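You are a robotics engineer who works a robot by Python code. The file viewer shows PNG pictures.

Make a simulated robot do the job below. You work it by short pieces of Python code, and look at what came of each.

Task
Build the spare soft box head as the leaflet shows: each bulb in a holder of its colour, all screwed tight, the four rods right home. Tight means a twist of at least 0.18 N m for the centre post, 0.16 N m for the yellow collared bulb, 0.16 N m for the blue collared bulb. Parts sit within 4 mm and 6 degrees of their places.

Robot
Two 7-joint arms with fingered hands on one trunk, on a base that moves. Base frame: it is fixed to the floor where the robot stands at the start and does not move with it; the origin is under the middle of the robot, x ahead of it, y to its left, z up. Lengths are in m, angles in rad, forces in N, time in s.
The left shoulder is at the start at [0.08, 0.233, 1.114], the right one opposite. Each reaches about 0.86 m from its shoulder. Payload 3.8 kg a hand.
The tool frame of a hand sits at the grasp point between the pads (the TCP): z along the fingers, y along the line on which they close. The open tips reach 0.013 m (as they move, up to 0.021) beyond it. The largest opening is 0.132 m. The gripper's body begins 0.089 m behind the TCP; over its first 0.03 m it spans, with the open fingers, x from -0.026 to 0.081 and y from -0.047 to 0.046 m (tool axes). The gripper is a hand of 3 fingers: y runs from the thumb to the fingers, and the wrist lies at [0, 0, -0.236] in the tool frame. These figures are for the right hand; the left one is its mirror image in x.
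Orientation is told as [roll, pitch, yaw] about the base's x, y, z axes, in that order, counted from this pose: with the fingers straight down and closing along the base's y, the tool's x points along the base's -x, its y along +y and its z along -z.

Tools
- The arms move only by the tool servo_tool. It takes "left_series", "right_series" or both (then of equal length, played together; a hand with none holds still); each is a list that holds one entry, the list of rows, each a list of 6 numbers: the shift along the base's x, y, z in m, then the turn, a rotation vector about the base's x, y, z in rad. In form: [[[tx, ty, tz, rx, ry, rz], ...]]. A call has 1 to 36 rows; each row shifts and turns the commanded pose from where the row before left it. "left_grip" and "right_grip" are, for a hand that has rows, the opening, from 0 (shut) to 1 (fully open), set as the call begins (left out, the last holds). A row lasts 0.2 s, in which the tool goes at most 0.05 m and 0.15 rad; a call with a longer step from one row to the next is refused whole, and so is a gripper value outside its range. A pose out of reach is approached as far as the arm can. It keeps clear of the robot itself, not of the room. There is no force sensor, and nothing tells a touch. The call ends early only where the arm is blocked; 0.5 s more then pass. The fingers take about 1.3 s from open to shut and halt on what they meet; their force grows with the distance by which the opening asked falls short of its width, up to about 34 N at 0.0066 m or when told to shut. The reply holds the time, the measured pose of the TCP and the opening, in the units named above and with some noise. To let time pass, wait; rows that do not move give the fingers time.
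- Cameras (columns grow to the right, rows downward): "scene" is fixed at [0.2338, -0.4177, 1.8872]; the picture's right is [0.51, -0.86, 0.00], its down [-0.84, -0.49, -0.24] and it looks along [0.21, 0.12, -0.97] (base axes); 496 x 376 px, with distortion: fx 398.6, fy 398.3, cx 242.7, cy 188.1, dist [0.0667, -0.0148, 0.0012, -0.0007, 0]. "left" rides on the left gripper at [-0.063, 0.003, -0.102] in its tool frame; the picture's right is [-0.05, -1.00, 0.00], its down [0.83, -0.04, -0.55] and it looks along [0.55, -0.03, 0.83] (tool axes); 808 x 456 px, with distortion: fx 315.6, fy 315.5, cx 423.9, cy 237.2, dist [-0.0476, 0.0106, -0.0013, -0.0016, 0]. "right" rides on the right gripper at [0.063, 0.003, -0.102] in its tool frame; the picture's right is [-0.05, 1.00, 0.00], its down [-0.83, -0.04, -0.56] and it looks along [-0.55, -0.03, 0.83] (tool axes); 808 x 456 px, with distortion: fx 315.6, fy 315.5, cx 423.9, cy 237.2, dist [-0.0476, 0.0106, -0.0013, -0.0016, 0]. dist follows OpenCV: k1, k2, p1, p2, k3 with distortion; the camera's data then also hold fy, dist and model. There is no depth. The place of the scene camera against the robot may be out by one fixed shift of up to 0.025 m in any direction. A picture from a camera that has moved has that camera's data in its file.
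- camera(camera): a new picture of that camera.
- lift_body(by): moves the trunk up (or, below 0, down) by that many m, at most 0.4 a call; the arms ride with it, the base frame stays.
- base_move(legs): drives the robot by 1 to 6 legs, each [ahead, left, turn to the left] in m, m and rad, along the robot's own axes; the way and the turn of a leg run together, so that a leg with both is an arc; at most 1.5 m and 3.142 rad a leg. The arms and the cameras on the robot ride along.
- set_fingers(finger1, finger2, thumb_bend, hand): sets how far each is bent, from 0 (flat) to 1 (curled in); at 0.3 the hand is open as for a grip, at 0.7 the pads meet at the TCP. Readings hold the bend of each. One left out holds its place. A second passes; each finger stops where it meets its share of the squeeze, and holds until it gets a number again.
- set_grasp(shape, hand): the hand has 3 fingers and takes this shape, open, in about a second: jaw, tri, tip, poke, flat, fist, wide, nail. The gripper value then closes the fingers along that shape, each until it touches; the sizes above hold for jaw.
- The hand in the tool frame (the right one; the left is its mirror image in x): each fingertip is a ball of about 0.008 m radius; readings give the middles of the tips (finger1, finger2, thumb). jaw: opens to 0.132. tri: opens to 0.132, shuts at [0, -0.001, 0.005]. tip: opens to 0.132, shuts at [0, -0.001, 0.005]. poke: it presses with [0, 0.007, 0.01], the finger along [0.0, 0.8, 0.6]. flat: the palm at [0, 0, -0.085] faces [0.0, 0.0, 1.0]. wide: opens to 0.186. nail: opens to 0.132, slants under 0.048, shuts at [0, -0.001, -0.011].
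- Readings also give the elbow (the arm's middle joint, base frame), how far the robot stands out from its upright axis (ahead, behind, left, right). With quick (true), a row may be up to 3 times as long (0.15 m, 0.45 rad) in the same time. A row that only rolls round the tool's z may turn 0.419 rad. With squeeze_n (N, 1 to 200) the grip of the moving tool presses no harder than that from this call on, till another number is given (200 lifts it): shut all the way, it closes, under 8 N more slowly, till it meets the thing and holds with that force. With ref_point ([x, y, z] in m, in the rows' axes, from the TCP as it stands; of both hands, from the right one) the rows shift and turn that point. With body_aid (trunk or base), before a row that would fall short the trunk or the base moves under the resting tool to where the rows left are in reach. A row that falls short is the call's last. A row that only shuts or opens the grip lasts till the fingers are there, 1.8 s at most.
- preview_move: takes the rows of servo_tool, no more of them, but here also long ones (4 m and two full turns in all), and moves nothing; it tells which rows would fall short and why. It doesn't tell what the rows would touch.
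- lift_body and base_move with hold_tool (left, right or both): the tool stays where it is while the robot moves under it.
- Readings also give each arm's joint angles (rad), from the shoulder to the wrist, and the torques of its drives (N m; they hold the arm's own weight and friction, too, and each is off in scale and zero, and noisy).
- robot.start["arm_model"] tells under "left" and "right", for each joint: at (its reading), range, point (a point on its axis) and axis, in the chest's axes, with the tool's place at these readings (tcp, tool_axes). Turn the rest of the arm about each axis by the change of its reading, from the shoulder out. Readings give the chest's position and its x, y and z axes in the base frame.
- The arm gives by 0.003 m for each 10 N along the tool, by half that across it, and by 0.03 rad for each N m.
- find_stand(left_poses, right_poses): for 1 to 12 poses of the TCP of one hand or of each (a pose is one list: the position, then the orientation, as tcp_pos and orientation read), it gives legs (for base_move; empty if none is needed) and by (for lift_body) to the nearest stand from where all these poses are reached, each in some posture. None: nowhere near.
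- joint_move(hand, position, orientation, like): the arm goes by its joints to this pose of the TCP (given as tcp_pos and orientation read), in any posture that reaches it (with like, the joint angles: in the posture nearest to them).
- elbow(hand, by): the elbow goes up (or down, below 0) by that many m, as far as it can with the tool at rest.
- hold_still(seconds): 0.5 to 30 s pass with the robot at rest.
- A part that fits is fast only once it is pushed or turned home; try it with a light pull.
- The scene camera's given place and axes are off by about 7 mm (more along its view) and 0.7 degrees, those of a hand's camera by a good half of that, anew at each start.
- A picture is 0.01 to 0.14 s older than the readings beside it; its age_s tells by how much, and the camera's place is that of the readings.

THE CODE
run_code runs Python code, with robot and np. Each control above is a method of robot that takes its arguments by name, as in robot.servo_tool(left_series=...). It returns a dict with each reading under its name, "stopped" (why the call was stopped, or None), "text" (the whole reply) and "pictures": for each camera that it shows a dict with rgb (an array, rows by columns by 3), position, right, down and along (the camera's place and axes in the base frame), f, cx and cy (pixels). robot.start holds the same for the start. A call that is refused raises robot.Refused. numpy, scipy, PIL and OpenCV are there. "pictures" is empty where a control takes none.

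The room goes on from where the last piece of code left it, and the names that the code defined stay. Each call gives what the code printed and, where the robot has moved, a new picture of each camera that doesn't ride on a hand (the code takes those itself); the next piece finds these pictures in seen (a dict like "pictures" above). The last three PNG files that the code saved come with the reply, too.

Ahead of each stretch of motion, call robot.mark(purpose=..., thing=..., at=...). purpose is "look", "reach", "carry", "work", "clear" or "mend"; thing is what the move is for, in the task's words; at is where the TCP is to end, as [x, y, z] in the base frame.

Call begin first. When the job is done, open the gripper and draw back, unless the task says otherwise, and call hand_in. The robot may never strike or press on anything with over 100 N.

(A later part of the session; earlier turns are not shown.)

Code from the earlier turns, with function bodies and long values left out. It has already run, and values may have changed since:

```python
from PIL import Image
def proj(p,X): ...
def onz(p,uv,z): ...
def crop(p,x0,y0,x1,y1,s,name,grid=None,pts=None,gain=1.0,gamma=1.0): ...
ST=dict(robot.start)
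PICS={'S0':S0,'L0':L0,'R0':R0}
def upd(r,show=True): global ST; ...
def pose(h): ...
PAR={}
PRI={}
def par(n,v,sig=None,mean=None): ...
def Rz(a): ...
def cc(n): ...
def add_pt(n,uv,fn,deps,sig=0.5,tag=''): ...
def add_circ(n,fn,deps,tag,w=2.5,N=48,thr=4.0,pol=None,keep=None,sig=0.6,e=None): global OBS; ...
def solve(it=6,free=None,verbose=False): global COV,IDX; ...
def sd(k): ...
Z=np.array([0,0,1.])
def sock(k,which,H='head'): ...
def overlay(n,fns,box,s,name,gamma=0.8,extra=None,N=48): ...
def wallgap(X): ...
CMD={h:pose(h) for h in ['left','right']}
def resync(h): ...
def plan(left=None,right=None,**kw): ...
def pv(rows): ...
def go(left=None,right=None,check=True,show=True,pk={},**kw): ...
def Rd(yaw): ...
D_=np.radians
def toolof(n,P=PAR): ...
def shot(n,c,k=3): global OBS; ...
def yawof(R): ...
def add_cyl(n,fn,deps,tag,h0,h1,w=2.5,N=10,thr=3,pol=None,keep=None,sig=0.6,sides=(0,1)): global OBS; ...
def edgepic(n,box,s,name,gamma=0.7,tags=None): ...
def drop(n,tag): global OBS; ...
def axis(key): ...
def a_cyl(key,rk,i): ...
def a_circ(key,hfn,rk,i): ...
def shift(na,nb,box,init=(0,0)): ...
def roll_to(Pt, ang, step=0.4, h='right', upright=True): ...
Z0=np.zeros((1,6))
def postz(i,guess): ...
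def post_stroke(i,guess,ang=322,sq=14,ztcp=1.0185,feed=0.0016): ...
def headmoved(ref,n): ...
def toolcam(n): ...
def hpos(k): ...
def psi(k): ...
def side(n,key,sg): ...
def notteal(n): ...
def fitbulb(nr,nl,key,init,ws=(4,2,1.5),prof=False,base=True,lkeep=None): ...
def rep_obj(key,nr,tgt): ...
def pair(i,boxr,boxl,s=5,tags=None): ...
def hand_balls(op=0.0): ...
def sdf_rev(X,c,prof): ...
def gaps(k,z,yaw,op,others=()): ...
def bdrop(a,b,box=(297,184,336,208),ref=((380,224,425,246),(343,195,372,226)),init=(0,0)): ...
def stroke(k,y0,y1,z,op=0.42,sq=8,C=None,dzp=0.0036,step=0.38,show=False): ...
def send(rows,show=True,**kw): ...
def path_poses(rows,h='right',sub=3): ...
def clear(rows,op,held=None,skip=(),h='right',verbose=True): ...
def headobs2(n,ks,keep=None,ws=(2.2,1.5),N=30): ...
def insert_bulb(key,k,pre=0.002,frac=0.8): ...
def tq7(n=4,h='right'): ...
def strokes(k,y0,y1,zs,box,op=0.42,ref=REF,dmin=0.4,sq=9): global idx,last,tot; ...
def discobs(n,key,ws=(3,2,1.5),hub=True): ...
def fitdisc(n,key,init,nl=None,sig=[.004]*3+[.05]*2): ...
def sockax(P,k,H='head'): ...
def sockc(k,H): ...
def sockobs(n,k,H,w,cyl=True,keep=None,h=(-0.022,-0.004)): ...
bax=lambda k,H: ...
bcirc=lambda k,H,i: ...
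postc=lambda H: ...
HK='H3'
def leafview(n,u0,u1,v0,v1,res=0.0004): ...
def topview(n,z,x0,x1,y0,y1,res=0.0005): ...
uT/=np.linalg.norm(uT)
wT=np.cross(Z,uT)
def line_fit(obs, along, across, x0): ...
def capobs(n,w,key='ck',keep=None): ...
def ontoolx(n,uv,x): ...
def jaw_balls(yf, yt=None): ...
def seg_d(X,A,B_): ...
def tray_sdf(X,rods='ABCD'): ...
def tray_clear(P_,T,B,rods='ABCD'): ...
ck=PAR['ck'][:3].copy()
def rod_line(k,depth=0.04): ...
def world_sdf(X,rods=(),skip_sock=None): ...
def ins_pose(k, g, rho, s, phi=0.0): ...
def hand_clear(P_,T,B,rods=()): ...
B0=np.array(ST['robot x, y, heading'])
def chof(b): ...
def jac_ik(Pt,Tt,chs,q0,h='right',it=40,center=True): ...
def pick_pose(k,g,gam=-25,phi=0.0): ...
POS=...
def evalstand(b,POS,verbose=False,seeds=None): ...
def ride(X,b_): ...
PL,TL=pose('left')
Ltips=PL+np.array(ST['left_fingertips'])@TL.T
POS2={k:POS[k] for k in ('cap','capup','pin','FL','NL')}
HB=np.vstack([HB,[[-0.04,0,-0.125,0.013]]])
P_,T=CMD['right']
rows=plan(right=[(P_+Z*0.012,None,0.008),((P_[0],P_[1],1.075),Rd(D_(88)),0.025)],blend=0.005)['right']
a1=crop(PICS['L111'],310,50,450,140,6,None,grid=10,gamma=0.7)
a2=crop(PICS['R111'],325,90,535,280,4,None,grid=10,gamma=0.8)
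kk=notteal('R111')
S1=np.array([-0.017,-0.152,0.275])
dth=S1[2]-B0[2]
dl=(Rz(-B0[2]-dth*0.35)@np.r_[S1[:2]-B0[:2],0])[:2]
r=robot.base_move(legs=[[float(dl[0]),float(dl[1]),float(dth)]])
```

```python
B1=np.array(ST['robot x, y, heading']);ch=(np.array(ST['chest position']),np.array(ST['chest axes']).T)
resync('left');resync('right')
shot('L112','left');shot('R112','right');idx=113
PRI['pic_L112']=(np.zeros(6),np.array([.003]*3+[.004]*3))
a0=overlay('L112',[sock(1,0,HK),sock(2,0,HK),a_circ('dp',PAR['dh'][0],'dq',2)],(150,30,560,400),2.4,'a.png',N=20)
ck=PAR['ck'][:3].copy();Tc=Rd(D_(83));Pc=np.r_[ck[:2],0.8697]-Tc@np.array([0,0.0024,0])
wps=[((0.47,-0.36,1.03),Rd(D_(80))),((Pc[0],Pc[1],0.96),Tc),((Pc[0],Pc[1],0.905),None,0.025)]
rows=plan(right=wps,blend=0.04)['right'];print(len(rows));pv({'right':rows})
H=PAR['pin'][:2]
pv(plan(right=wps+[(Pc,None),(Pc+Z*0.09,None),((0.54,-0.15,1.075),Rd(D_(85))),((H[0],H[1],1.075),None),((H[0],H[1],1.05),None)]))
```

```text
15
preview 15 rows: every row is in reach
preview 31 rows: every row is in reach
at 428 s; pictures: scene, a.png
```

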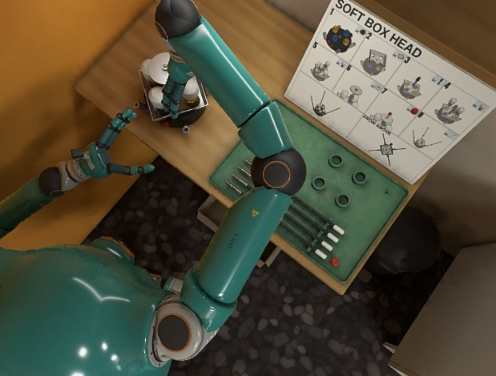

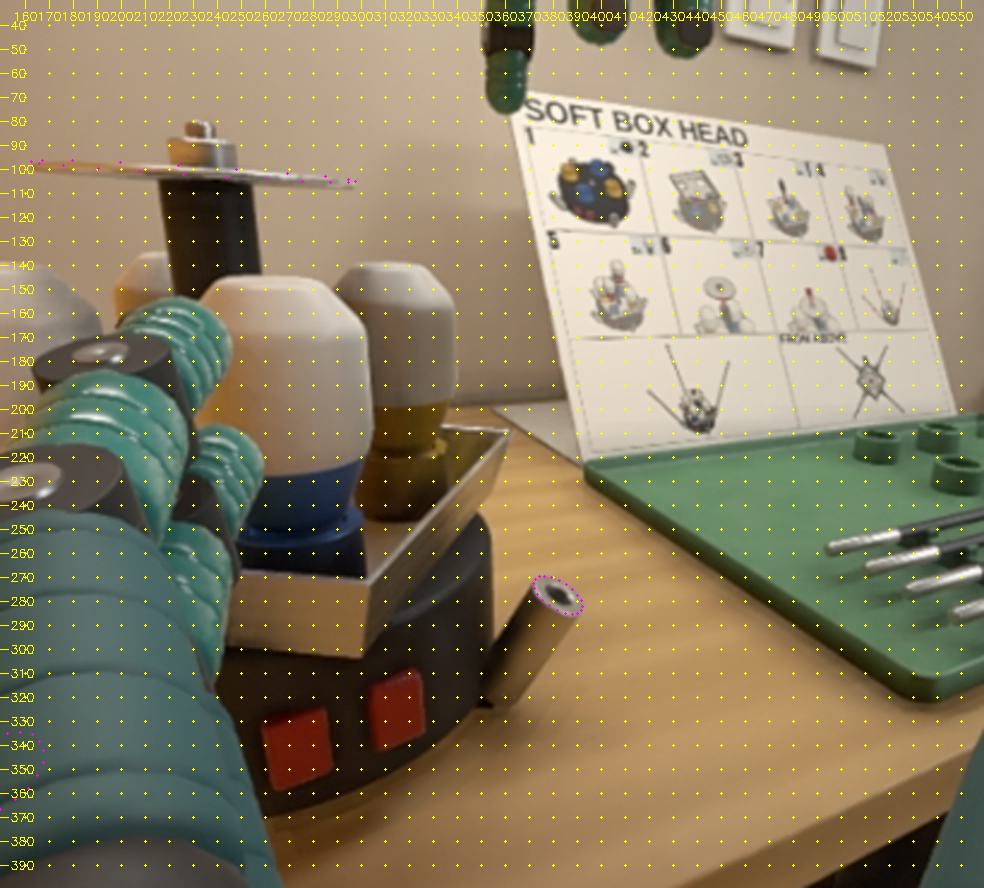

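```python
r=send({'right':rows},right_grip=0.24)
shot('R113','right');shot('L113','left');idx=114
kk=notteal('R113')
overlay('R113',[a_circ('ck',0.0,'cq',0),a_circ('ck',PAR['chh'][0],'cq',1)],(280,60,600,380),3,'a.png',N=24)
```

```text
t431.1 right n=15 [ 0.396  -0.5811  0.9035] [0.002, 0.004, 1.451] err mm [-0.  -0.8 -1.5] mrad [-4.  2.  2.] w 0.0336 elb [0.1161, -0.6693, 1.1901] 
   q [1.948, 2.361, -1.717, 2.115, -1.374, 1.381, 0.525] tq [0.6, 0.2, 7.39, -0.87, -0.05, 0.0, 0.09] chest [0.0137, -0.1429, 1.0991]
at 431 s; pictures: scene, a.png
```

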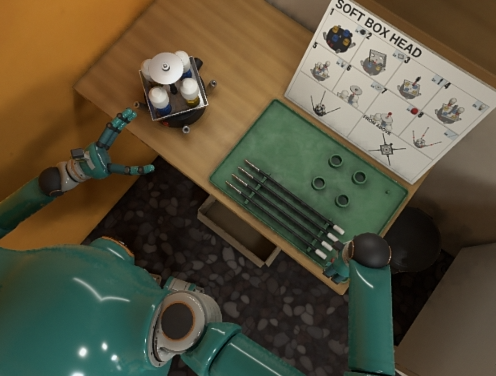

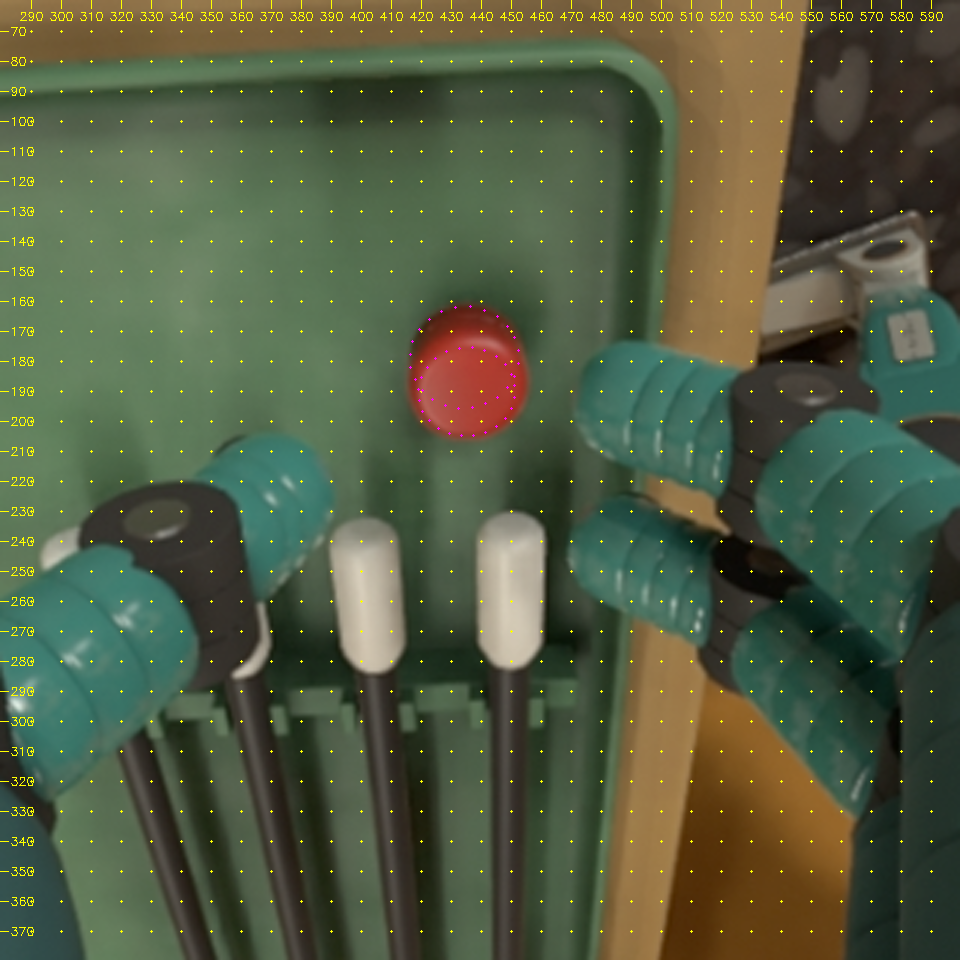

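```python
for w in (3,2,1.5):
    capobs('R113',w,keep=notteal('R113'))
    solve(4,free=['ck','cq','chh','pic_R113'])
print(PAR['ck'],PAR['cq'],PAR['chh'],PAR['pic_R113']);rep_obj('ck','R113',PAR['ck'][:3])
q=cc('R113')
for uv in [(501.5,110),(505,110),(496.5,170),(500.5,170),(480.5,370),(484,370)]: print(uv,'w',round(float(np.ravel(onz(q,np.array(uv,float)[None],0.8635))@wT),4))
near=line_fit([('R82',(330,343.5)),('R82',(370,360)),('R82',(400,373.5)),('R48',(700,318.5)),('R48',(740,298)),('R106',(715,355)),('R113',(505,110)),('R113',(500.5,170)),('R113',(484,370))],uT,wT,[0.44,0.863])
for uv in [(450,231),(401,233)]: print('end u',np.ravel(onz(q,np.array(uv,float)[None],0.871))@uT)
print('cap',PAR['ck'][:3]@uT,PAR['ck'][:3]@wT)
Image.fromarray(edgepic('R113',(400,140,520,260),7,None,0.8,None)).save('a.png')
```

```text
[ 3.93407620e-01 -5.80143818e-01  8.65928305e-01  6.26435089e-05
 -8.96529523e-06] [0.00942525 0.0096017 ] [-0.01277902 -0.0015    ] [-0.00019752  0.00028288 -0.00030086  0.00072416 -0.00031544  0.00011597]
ck off mm [0. 0. 0.] tilt [ 0. -0.] sd [0.2 0.1 0.3 1.  1. ] | in tool [-0.4  2.5 37.1] [ 0.003  0.002 -1.   ] tool-cmd [-0.  -0.4 -2. ]
(501.5, 110) w 0.4353
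(505, 110) w 0.4338
(496.5, 170) w 0.4353
(500.5, 170) w 0.4334
(480.5, 370) w 0.4332
(484, 370) w 0.4305
[0.43319    0.86420803] [-1.   1.6  2.1  0.9  0.5 -2.8  0.8  0.4 -2.5]
end u 0.5030585635975249
end u 0.5028744021886367
cap 0.52458778718634 0.4649129579077858
at 431 s; pictures: a.png
```

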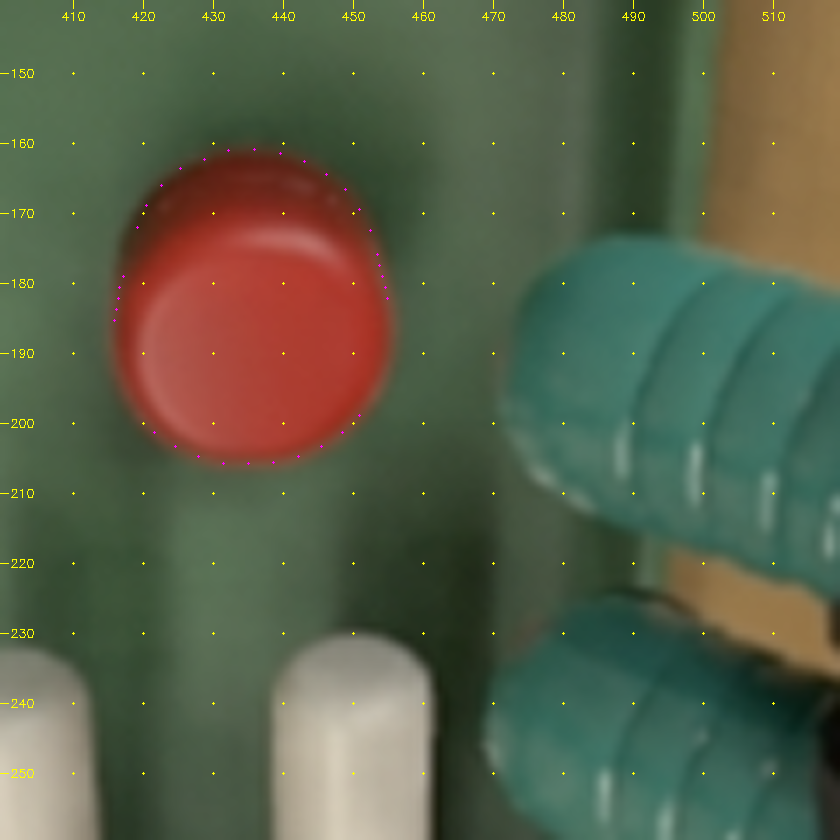

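```python
t,T=toolof('R113');Q=Rz(D_(5));tgt=PAR['ck'][:3]-Q@T@np.array([0,0.0022,0.0026])
d=tgt-t;print(d*1000);P1=CMD['right'][0]+d
r=go(right=[(P1+Z*0.016,Q@CMD['right'][1],0.012),(P1,None,0.007)],pk=dict(blend=0.004),right_grip=0.15)
print(ST['right_fingertips'])
shot('R114','right')
crop(PICS['R114'],350,150,530,310,5,'a.png',grid=10,gamma=0.8)
par('c114',PAR['ck'],[.003]*3+[.002]*2)
for w in (3,2,1.5):
    capobs('R114',w,'c114',keep=notteal('R114'));solve(4,free=['c114'])
rep_obj('c114','R114',PAR['ck'][:3])
```

```text
[ -0.36154465   0.47870438 -34.46884858]
preview 5 rows: every row is in reach
t432.6 right n=5 [ 0.3956 -0.5801  0.8699] [0.003, 0.004, 1.535] err mm [-0.  -0.3 -0.6] mrad [-4.  3. -1.] w 0.0199 elb [0.1233, -0.6689, 1.1899] 
   q [1.906, 2.334, -1.798, 2.126, -1.419, 1.264, 0.454] tq [0.65, 0.74, 6.22, -0.86, 0.13, 0.13, -0.04] chest [0.0136, -0.1429, 1.0991]
[[0.0117, 0.0172, 0.0052], [-0.0121, 0.0162, 0.0038], [-0.0007, -0.0196, 0.0042]]
c114 off mm [-0.2 -0.4  0.8] tilt [0. 0.] sd [0.1 0.3 0.6 2.  2. ] | in tool [0.3 1.9 3.7] [ 0.004  0.003 -1.   ] tool-cmd [-0.5 -0.5 -0.1]
at 433 s; pictures: scene, a.png
```

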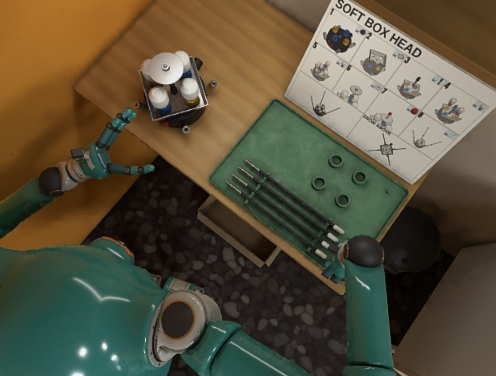

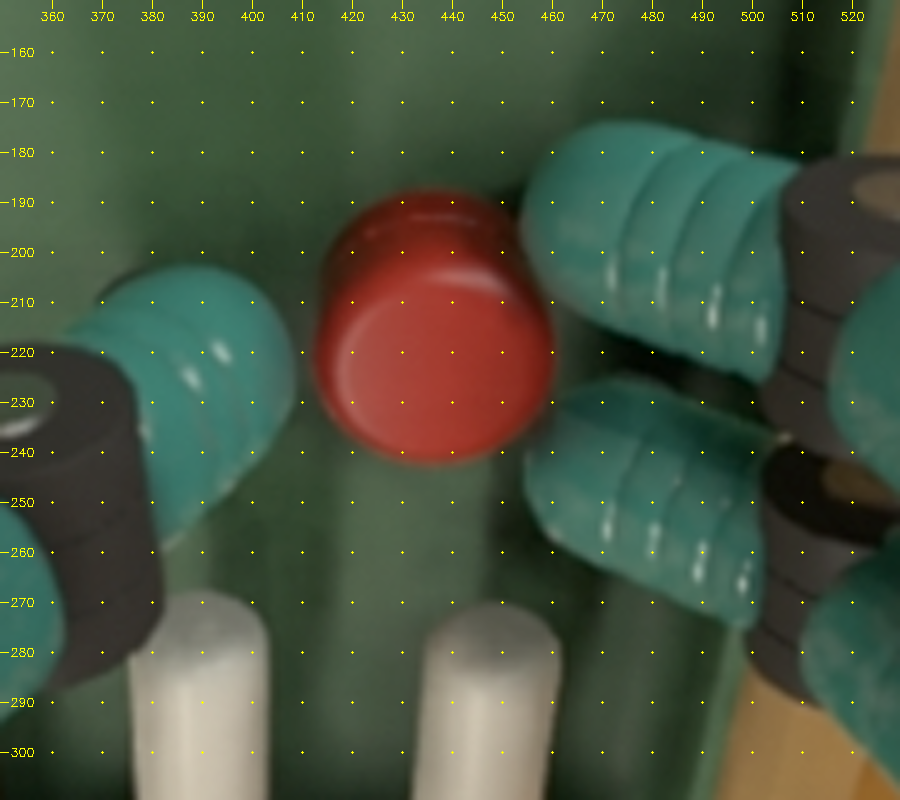

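```python
r=send({'right':np.zeros((3,6))},right_grip=0,squeeze_n=6);print(ST['right_fingertips'])
shot('R115','right')
robot.mark(purpose='carry',thing='red cap',at=[PAR['pin'][0],PAR['pin'][1],1.053])
r=send({'right':np.array([[0,0,0.003,0,0,0],[0,0,0.006,0,0,0],[0,0,0.008,0,0,0]])});print(ST['right_fingertips'])
shot('R116','right');idx=117
Image.fromarray(np.hstack([crop(PICS[n],370,160,510,300,5,None,grid=10,gamma=0.8) for n in('R115','R116')])).save('a.png')
```

```text
t433.6 right n=3 [ 0.3955 -0.5801  0.8697] [0.003, 0.004, 1.535] err mm [-0.1 -0.3 -0.8] mrad [-4.  3. -1.] w 0.011 elb [0.1233, -0.6689, 1.1899] 
   q [1.906, 2.335, -1.799, 2.128, -1.421, 1.262, 0.456] tq [0.95, 0.69, 6.85, -0.88, 0.01, 0.03, -0.01] chest [0.0136, -0.1429, 1.0991]
[[0.0123, 0.0148, 0.0047], [-0.0109, 0.0128, 0.0056], [-0.0006, -0.014, 0.0038]]
t434.7 right n=3 [ 0.3953 -0.5801  0.8869] [0.003, 0.004, 1.535] err mm [-0.3 -0.3 -0.6] mrad [-4.  3. -1.] w 0.0107 elb [0.1178, -0.6686, 1.1866] 
   q [1.941, 2.356, -1.759, 2.128, -1.4, 1.332, 0.449] tq [0.35, -0.05, 6.84, -1.15, 0.02, -0.06, -0.02] chest [0.0142, -0.1421, 1.0969]
[[0.0123, 0.0148, 0.0047], [-0.0117, 0.0127, 0.0051], [-0.0006, -0.014, 0.0038]]
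at 435 s; pictures: scene, a.png
```

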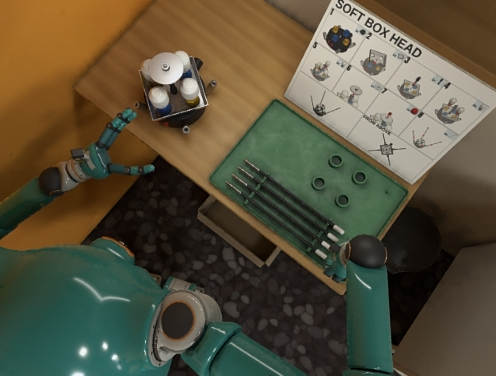

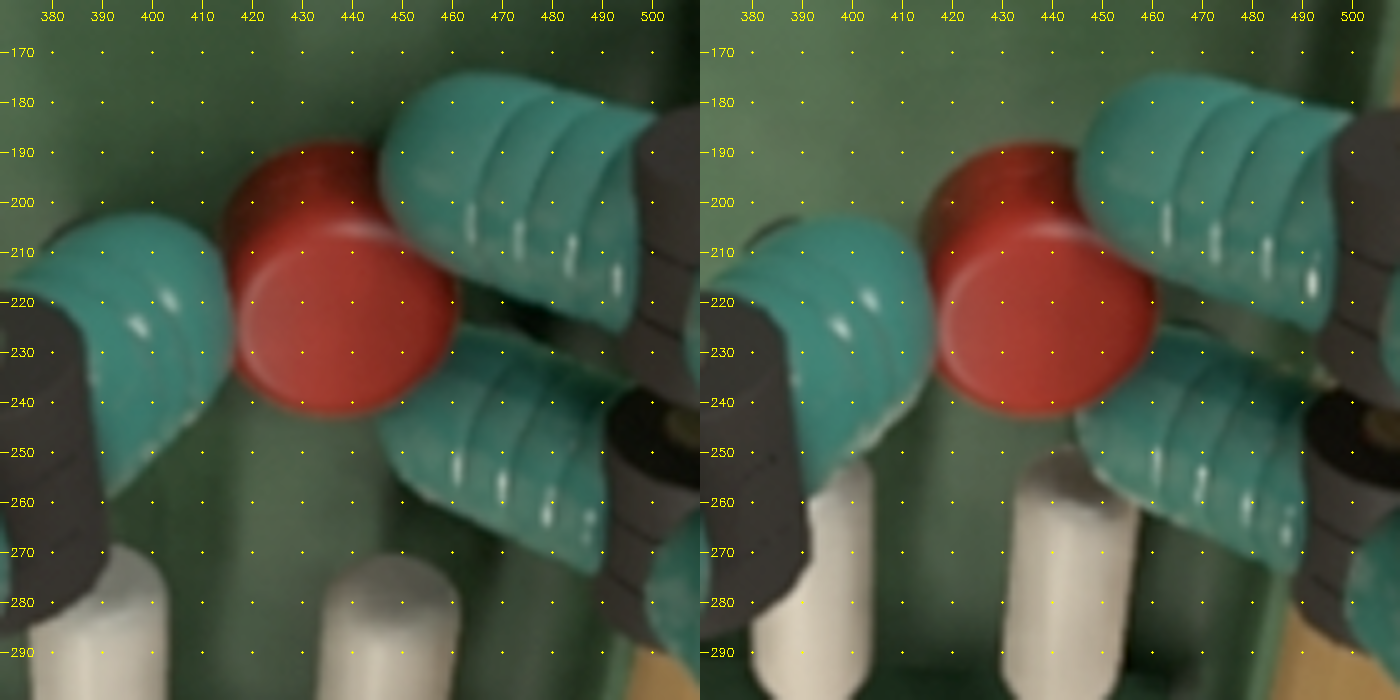

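```python
P_,T=CMD['right'];H=PAR['pin'][:2]-(T@np.array([0,0.002,0]))[:2]
wps=[((P_[0],P_[1],0.96),None,0.03),((0.535,-0.15,1.074),None,0.042),((H[0],H[1],1.076),None,0.035),((H[0],H[1],1.064),None,0.008)]
rows=plan(right=wps,blend=0.04)['right'];print(len(rows))
print(min((hand_clear(p,T_,np.vstack([jaw_balls(0.014),[[0,0.002,0.008,0.0095]]])),i) for i,(p,T_) in enumerate(path_poses(rows)) if i>6))
if pv({'right':rows}):
    r=send({'right':rows});print(ST['right_fingertips'])
    shot('R117','right');shot('L117','left');idx=118
    Image.fromarray(np.hstack([crop(PICS['R117'],330,90,540,290,4,None,grid=10,gamma=0.8),crop(PICS['L117'],180,15,290,115,8,None,grid=10,gamma=0.7)])).save('a.png')
```

```text
21
((np.float64(-0.0035972778414531774), 'disc'), 62)
preview 21 rows: every row is in reach
t439.2 right n=21 [0.5676 0.0016 1.0647] [0.001, -0.003, 1.536] err mm [-1.4 -0.1  0.7] mrad [3. 1. 0.] w 0.0104 elb [0.3995, -0.2355, 1.2271] 
   q [2.323, 0.471, -1.393, 0.71, -1.297, 1.798, 1.079] tq [19.35, 5.33, 4.91, -0.88, 0.06, -0.05, 0.04] chest [0.0141, -0.142, 1.0996]
[[0.0117, 0.0133, 0.0046], [-0.0121, 0.013, 0.006], [-0.0006, -0.014, 0.0038]]
at 439 s; pictures: scene, a.png
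```

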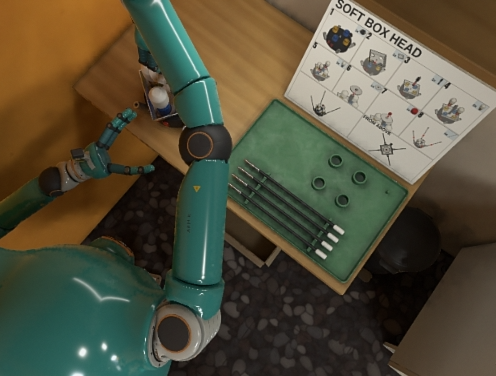

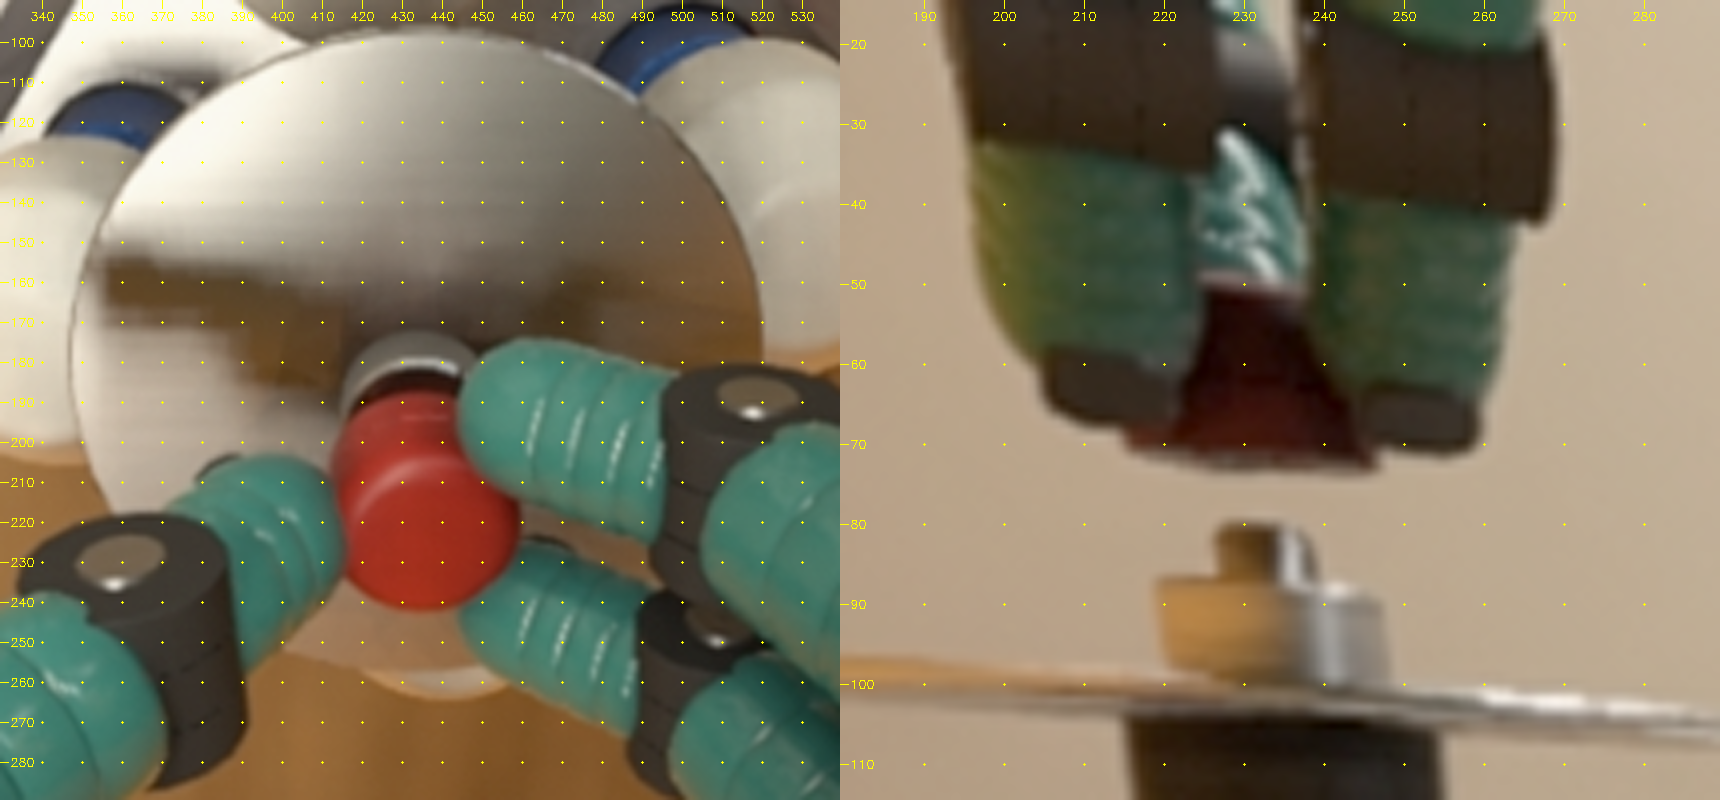

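```python
def regdisc(nr,nl,ws=(3,2,1.2)):
    kk=notteal(nr)
    for w in ws:
        add_circ(nr,a_circ('dp',lambda P:P['dh'][0],'dq',2),['dp','dq','dh'],'drim',w=w,N=64,thr=4,keep=kk)
        add_cyl(nl,a_cyl('dp','dq',1),['dp','dq'],'hside',-0.007,-0.002,w=w,N=5,thr=3)
        add_cyl(nl,postc('H3'),['H3','pr'],'pg',1.008,1.023,w=w,N=8,thr=5)
        sockobs(nl,2,'H3',w,h=(-0.03,-0.004))
        solve(4,free=['pic_'+nr,'pic_'+nl])
regdisc('R117','L117')
t,T=toolof('R117');par('c117',np.r_[t+T@np.array([0,0.0018,0.0032]),0,0],[.003]*3+[.03]*2)
kk=notteal('R117')
for w in (3,2,1.5):
    capobs('R117',w,'c117',keep=kk);solve(4,free=['c117'])
drop('L117','cb')
q=cc('L117');o,a=axis('c117')(PAR);d=q['position']-o;d[2]=0;d/=np.linalg.norm(d);s_=np.cross(Z,d)
def cside(sg):
    def f(P):
        o,a=axis('c117')(P);s2=s_-a*(s_@a);return o+a*(P['chh'][0]+0.0003)+sg*s2*P['cq'][1]
    return f
print(proj(q,np.array([cside(-1)(PAR),cside(1)(PAR)])),proj(q,np.array([[*PAR['pin'][:2],1.0424]])))
add_pt('L117',(215.0,70.5),cside(-1),['c117'],sig=0.4,tag='cb1');add_pt('L117',(247.0,73.0),cside(1),['c117'],sig=0.4,tag='cb2')
solve(4,free=['c117'])
o,a=axis('c117')(PAR);ob=o+a*PAR['chh'][0];tg=np.array([0.5669,0.0016,1.0424])
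rep_obj('c117','R117',tg);print('bottom-pin',(ob-tg)*1000,proj(q,np.array([cside(-1)(PAR),cside(1)(PAR)])),proj(q,tg[None]))
Image.fromarray(edgepic('R117',(340,90,530,270),5,None,0.8,None)).save('a.png')
```

```text
[[214.8718277   70.96117543]
 [246.38952404  73.99410032]] [[231.68280838  79.85679323]]
c117 off mm [ 0.4 -0.2 17.7] tilt [-0.001  0.008] sd [ 0.3  0.2  0.2 27.1 14.8] | in tool [0.4 1.4 3.5] [-0.011  0.003 -1.   ] tool-cmd [-0.3  0.  -0.4]
bottom-pin [ 0.45838512 -0.33349254  4.87738381] [[215.31242118  70.41530336]
 [246.78656635  73.20519059]] [[231.90297735  79.86589969]]
at 439 s; pictures: a.png
```

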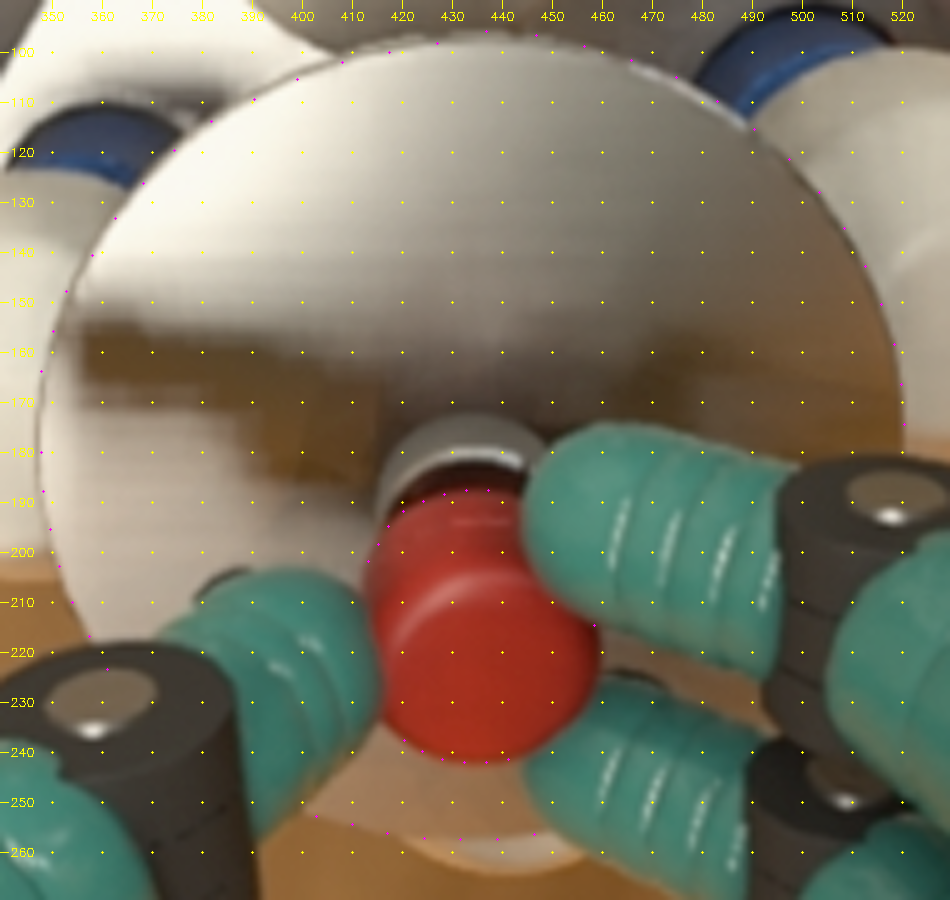

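```python
P1=CMD['right'][0]+np.array([-0.0004,0.0,0])
r=go(right=[(P1-Z*0.003,None,0.003),(P1-Z*0.0105,None,0.003)],check=False,pk=dict(blend=0.001));print(ST['right_fingertips'])
shot('R118','right');shot('L118','left');idx=119
def capview(i): Image.fromarray(np.hstack([crop(PICS[f'R{i}'],375,160,495,280,6,None,grid=10,gamma=0.8),crop(PICS[f'L{i}'],185,30,285,120,8,None,grid=10,gamma=0.7)])).save('a.png')
capview(118)
```

```text
t440.4 right n=5 [0.5685 0.0019 1.0533] [0.001, -0.003, 1.536] err mm [-0.1  0.2 -0.2] mrad [3. 1. 0.] w 0.0104 elb [0.4032, -0.2388, 1.221] 
   q [2.306, 0.483, -1.393, 0.747, -1.3, 1.778, 1.098] tq [19.29, 4.87, 4.75, -1.17, 0.03, -0.03, -0.01] chest [0.0142, -0.1422, 1.0996]
[[0.0117, 0.0133, 0.0046], [-0.0121, 0.013, 0.006], [-0.0006, -0.014, 0.0038]]
at 440 s; pictures: scene, a.png
```

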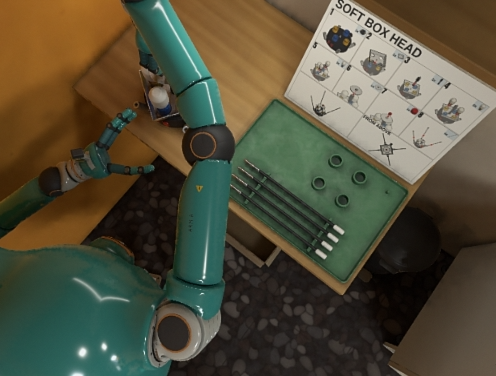

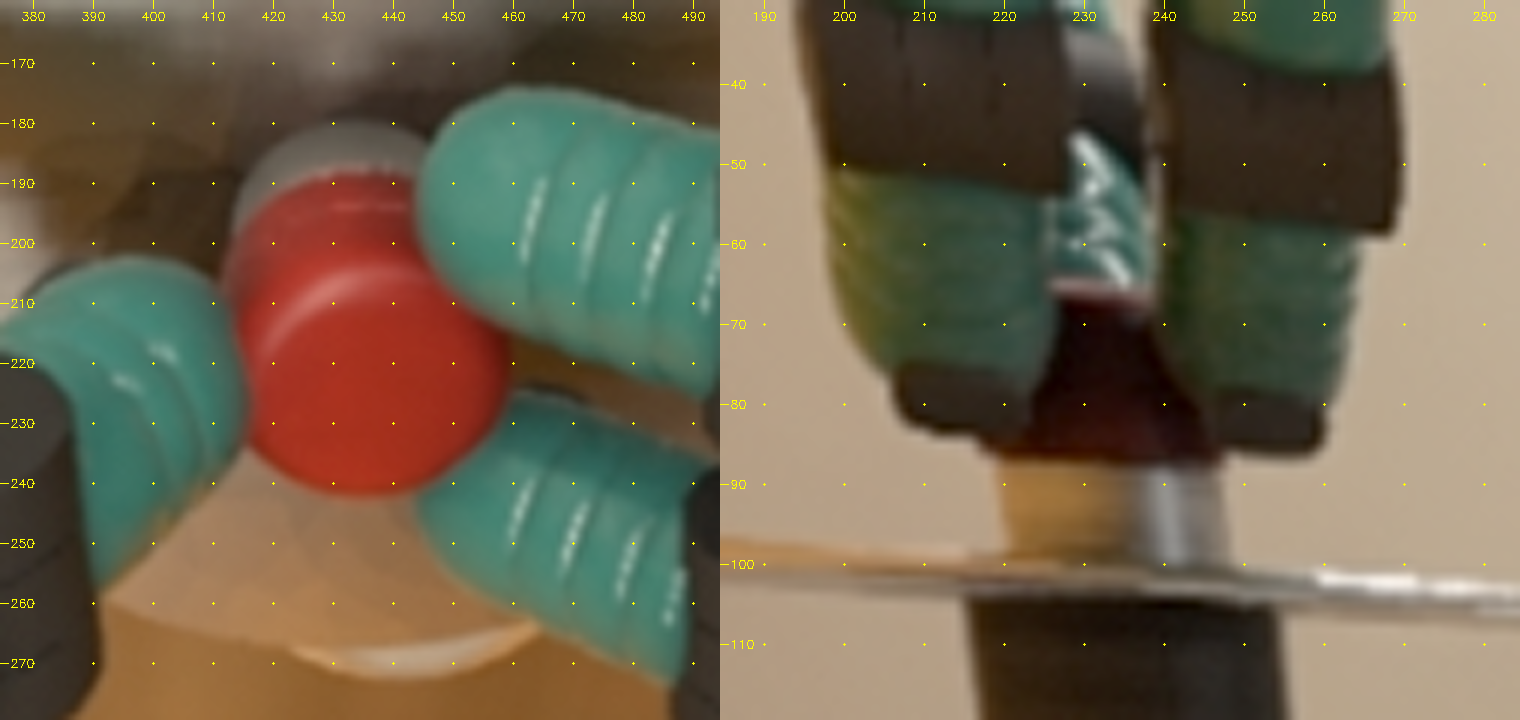

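```python
robot.mark(purpose='work',thing='red cap',at=[PAR['pin'][0],PAR['pin'][1],1.052])
r=send({'right':np.array([[0,0,-0.001,0,0,0],[0,0,-0.0015,0,0,0],[0,0,-0.0015,0,0,0],[0,0,-0.001,0,0,0]])},right_grip=0,squeeze_n=18);print(ST['right_fingertips'])
shot('R119','right');shot('L119','left');idx=120
capview(119)
print(shift('L118','L119',(227,60,238,72)),shift('L118','L119',(210,96,260,112)))
```

```text
t441.3 right n=4 [ 0.5692 -0.      1.0516] [-0.001, -0.005, 1.534] err mm [ 0.6 -1.7  3.1] mrad [ 5. -1. -2.] w 0.011 elb [0.4058, -0.2422, 1.2157] 
   q [2.302, 0.489, -1.393, 0.761, -1.3, 1.773, 1.105] tq [14.29, 3.76, 3.46, -0.4, 0.09, 0.23, 0.05] chest [0.0139, -0.1422, 1.0997]
[[0.0112, 0.0118, 0.0049], [-0.0121, 0.0099, 0.0042], [-0.0006, -0.014, 0.0038]]
[0.42 0.67] [0.15 0.22]
at 441 s; pictures: scene, a.png
```

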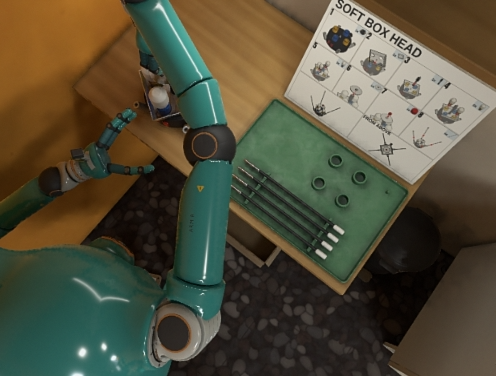

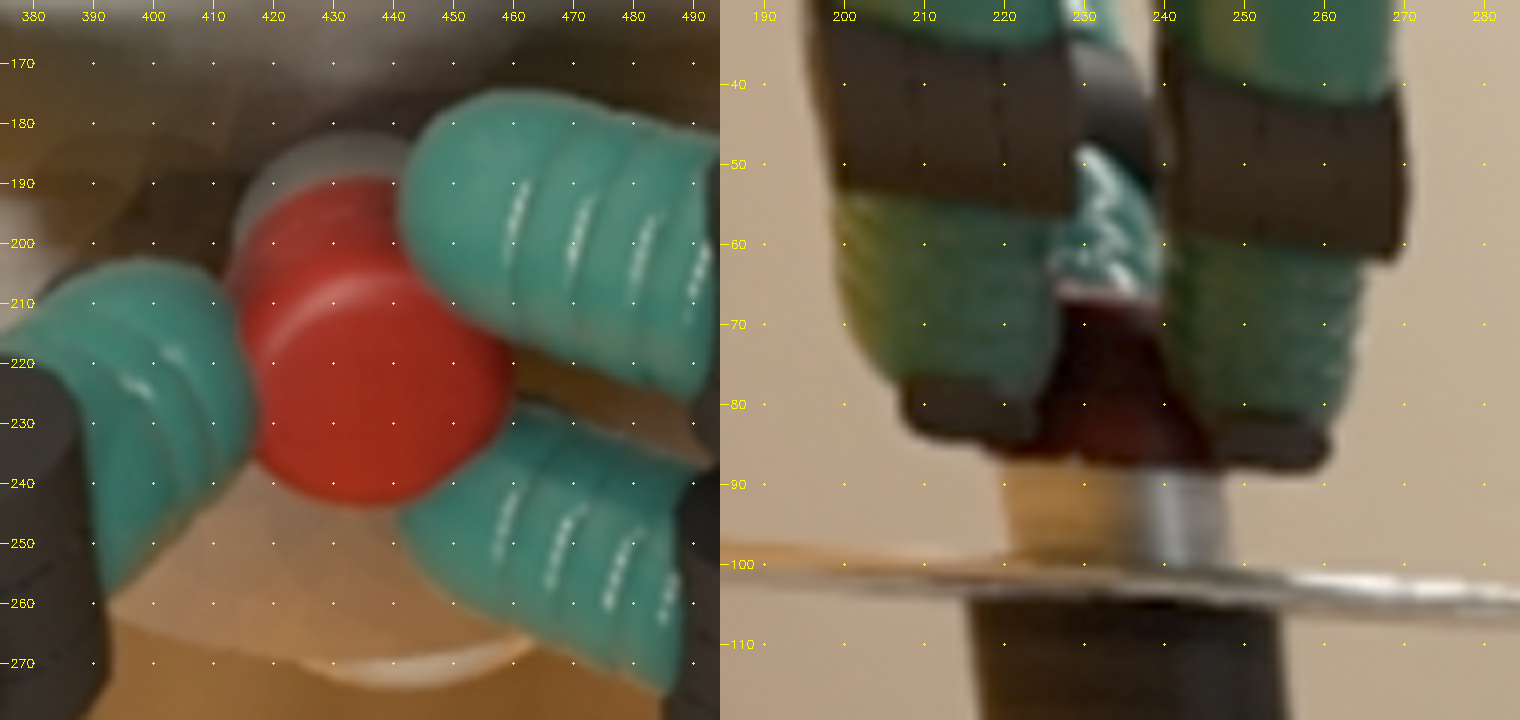

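```python
r=send({'right':np.array([[0,0,0.003,0,0,0],[0,0,0.002,0,0,0],[0,0,0.0015,0,0,0]])},right_grip=0,squeeze_n=7);print(ST['right_fingertips'])
shot('R120','right');shot('L120','left');idx=121
capview(120)
print(shift('L119','L120',(228,60,238,72)),shift('L119','L120',(210,96,260,112)),shift('L119','L120',(200,45,222,62)))
```

```text
t442.3 right n=3 [ 5.6930e-01 -2.0000e-04  1.0549e+00] [0.001, -0.003, 1.536] err mm [ 0.7 -1.9 -0.1] mrad [3. 1. 0.] w 0.0097 elb [0.4039, -0.2404, 1.2195] 
   q [2.306, 0.485, -1.393, 0.75, -1.3, 1.78, 1.1] tq [19.78, 5.16, 4.9, -0.86, 0.07, -0.01, -0.01] chest [0.0142, -0.1422, 1.0996]
[[0.0117, 0.0134, 0.0051], [-0.0118, 0.0119, 0.0043], [-0.0006, -0.014, 0.0038]]
[ 0.4  -0.91] [-0.   -0.18] [-0.28 -3.22]
at 442 s; pictures: scene, a.png
```

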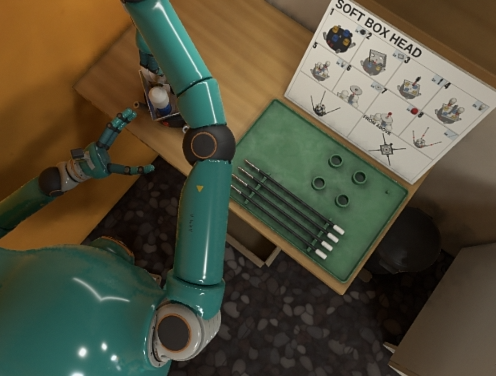

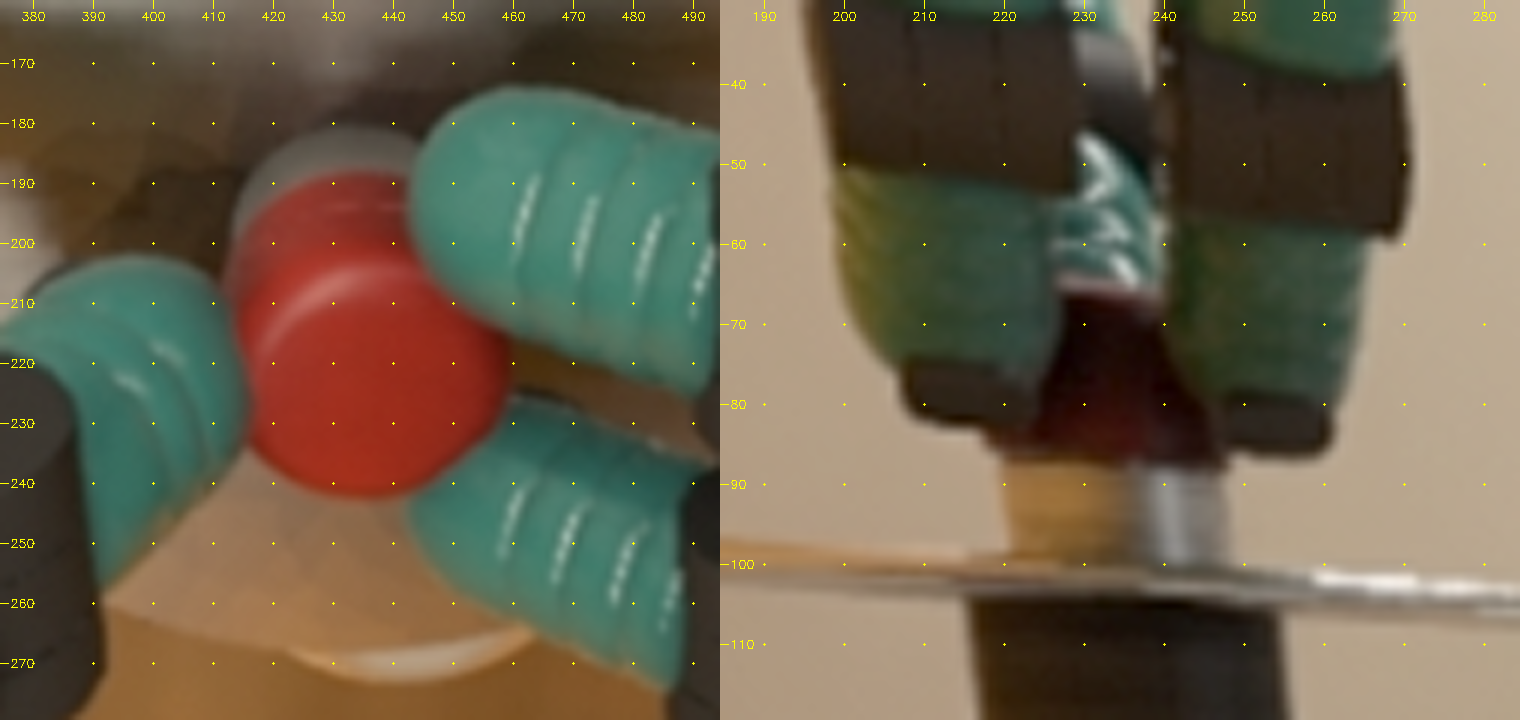

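```python
r=send({'right':np.array([[0,0,0.002,0,0,0]])});print(ST['right_fingertips'])
shot('R121','right');shot('L121','left');idx=122
capview(121)
print(shift('L120','L121',(228,62,238,72)),shift('L120','L121',(210,96,260,112)),shift('L120','L121',(200,45,222,62)))
```

```text
t442.8 right n=1 [0.5675 0.0016 1.0566] [0.001, -0.003, 1.536] err mm [-1.1 -0.1 -0.4] mrad [3. 1. 0.] w 0.0103 elb [0.4006, -0.2374, 1.2198] 
   q [2.309, 0.483, -1.391, 0.745, -1.299, 1.784, 1.096] tq [19.53, 4.07, 5.11, -1.2, 0.09, 0.06, -0.08] chest [0.0142, -0.1421, 1.0996]
[[0.0117, 0.0134, 0.0051], [-0.0118, 0.0119, 0.0043], [-0.0006, -0.014, 0.0038]]
[-0.61 -3.24] [-0.05  0.36] [-0.37 -3.51]
at 443 s; pictures: scene, a.png
```

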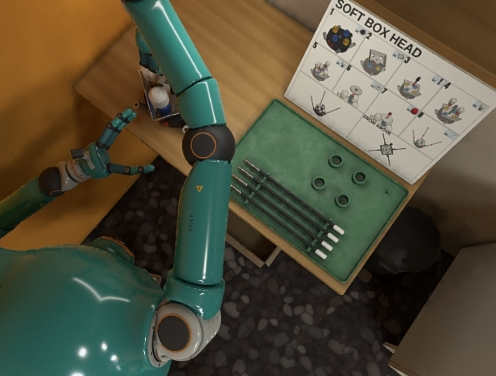

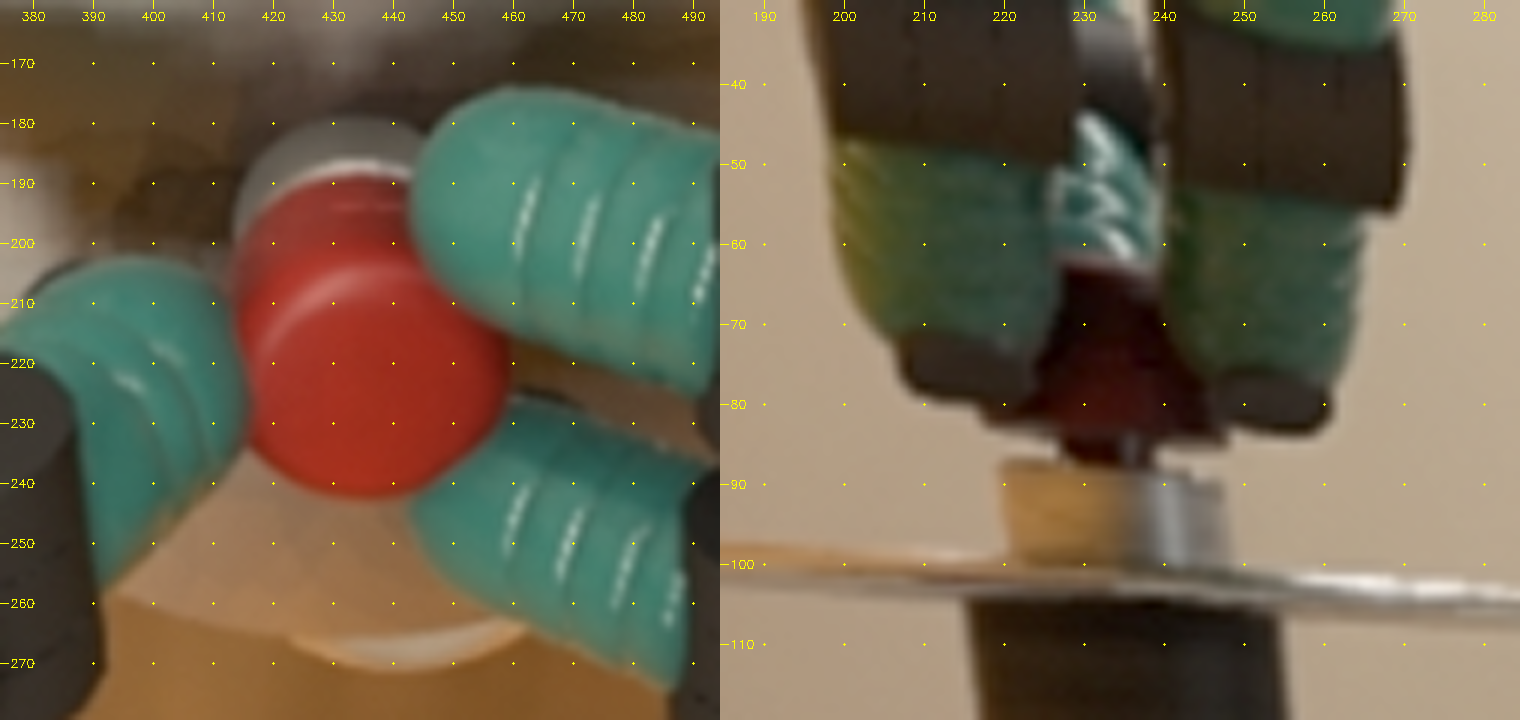

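```python
Cp=np.array([0.5669,0.0016])
r=send({'right':np.array([[0,0,-0.002,0,0,0],[0,0,-0.0025,0,0,0],[0,0,-0.003,0,0,0],[0,0,-0.003,0,0,0],[0,0,-0.002,0,0,0]])},right_grip=0,squeeze_n=26);print(ST['right_fingertips'])
shot('R122','right');shot('L122','left');idx=123
capview(122)
```

```text
t444.0 right n=5 [5.6740e-01 1.0000e-03 1.0517e+00] [0.001, -0.009, 1.535] err mm [-1.2 -0.7  7.2] mrad [ 9.  1. -1.] w 0.011 elb [0.4057, -0.2392, 1.219] 
   q [2.299, 0.492, -1.391, 0.766, -1.302, 1.768, 1.108] tq [10.29, 1.82, 2.15, 0.13, 0.5, 0.45, 0.05] chest [0.0126, -0.1429, 1.1]
[[0.0116, 0.0118, 0.0036], [-0.0125, 0.0109, 0.0037], [-0.0004, -0.0134, 0.003]]
at 444 s; pictures: scene, a.png
```

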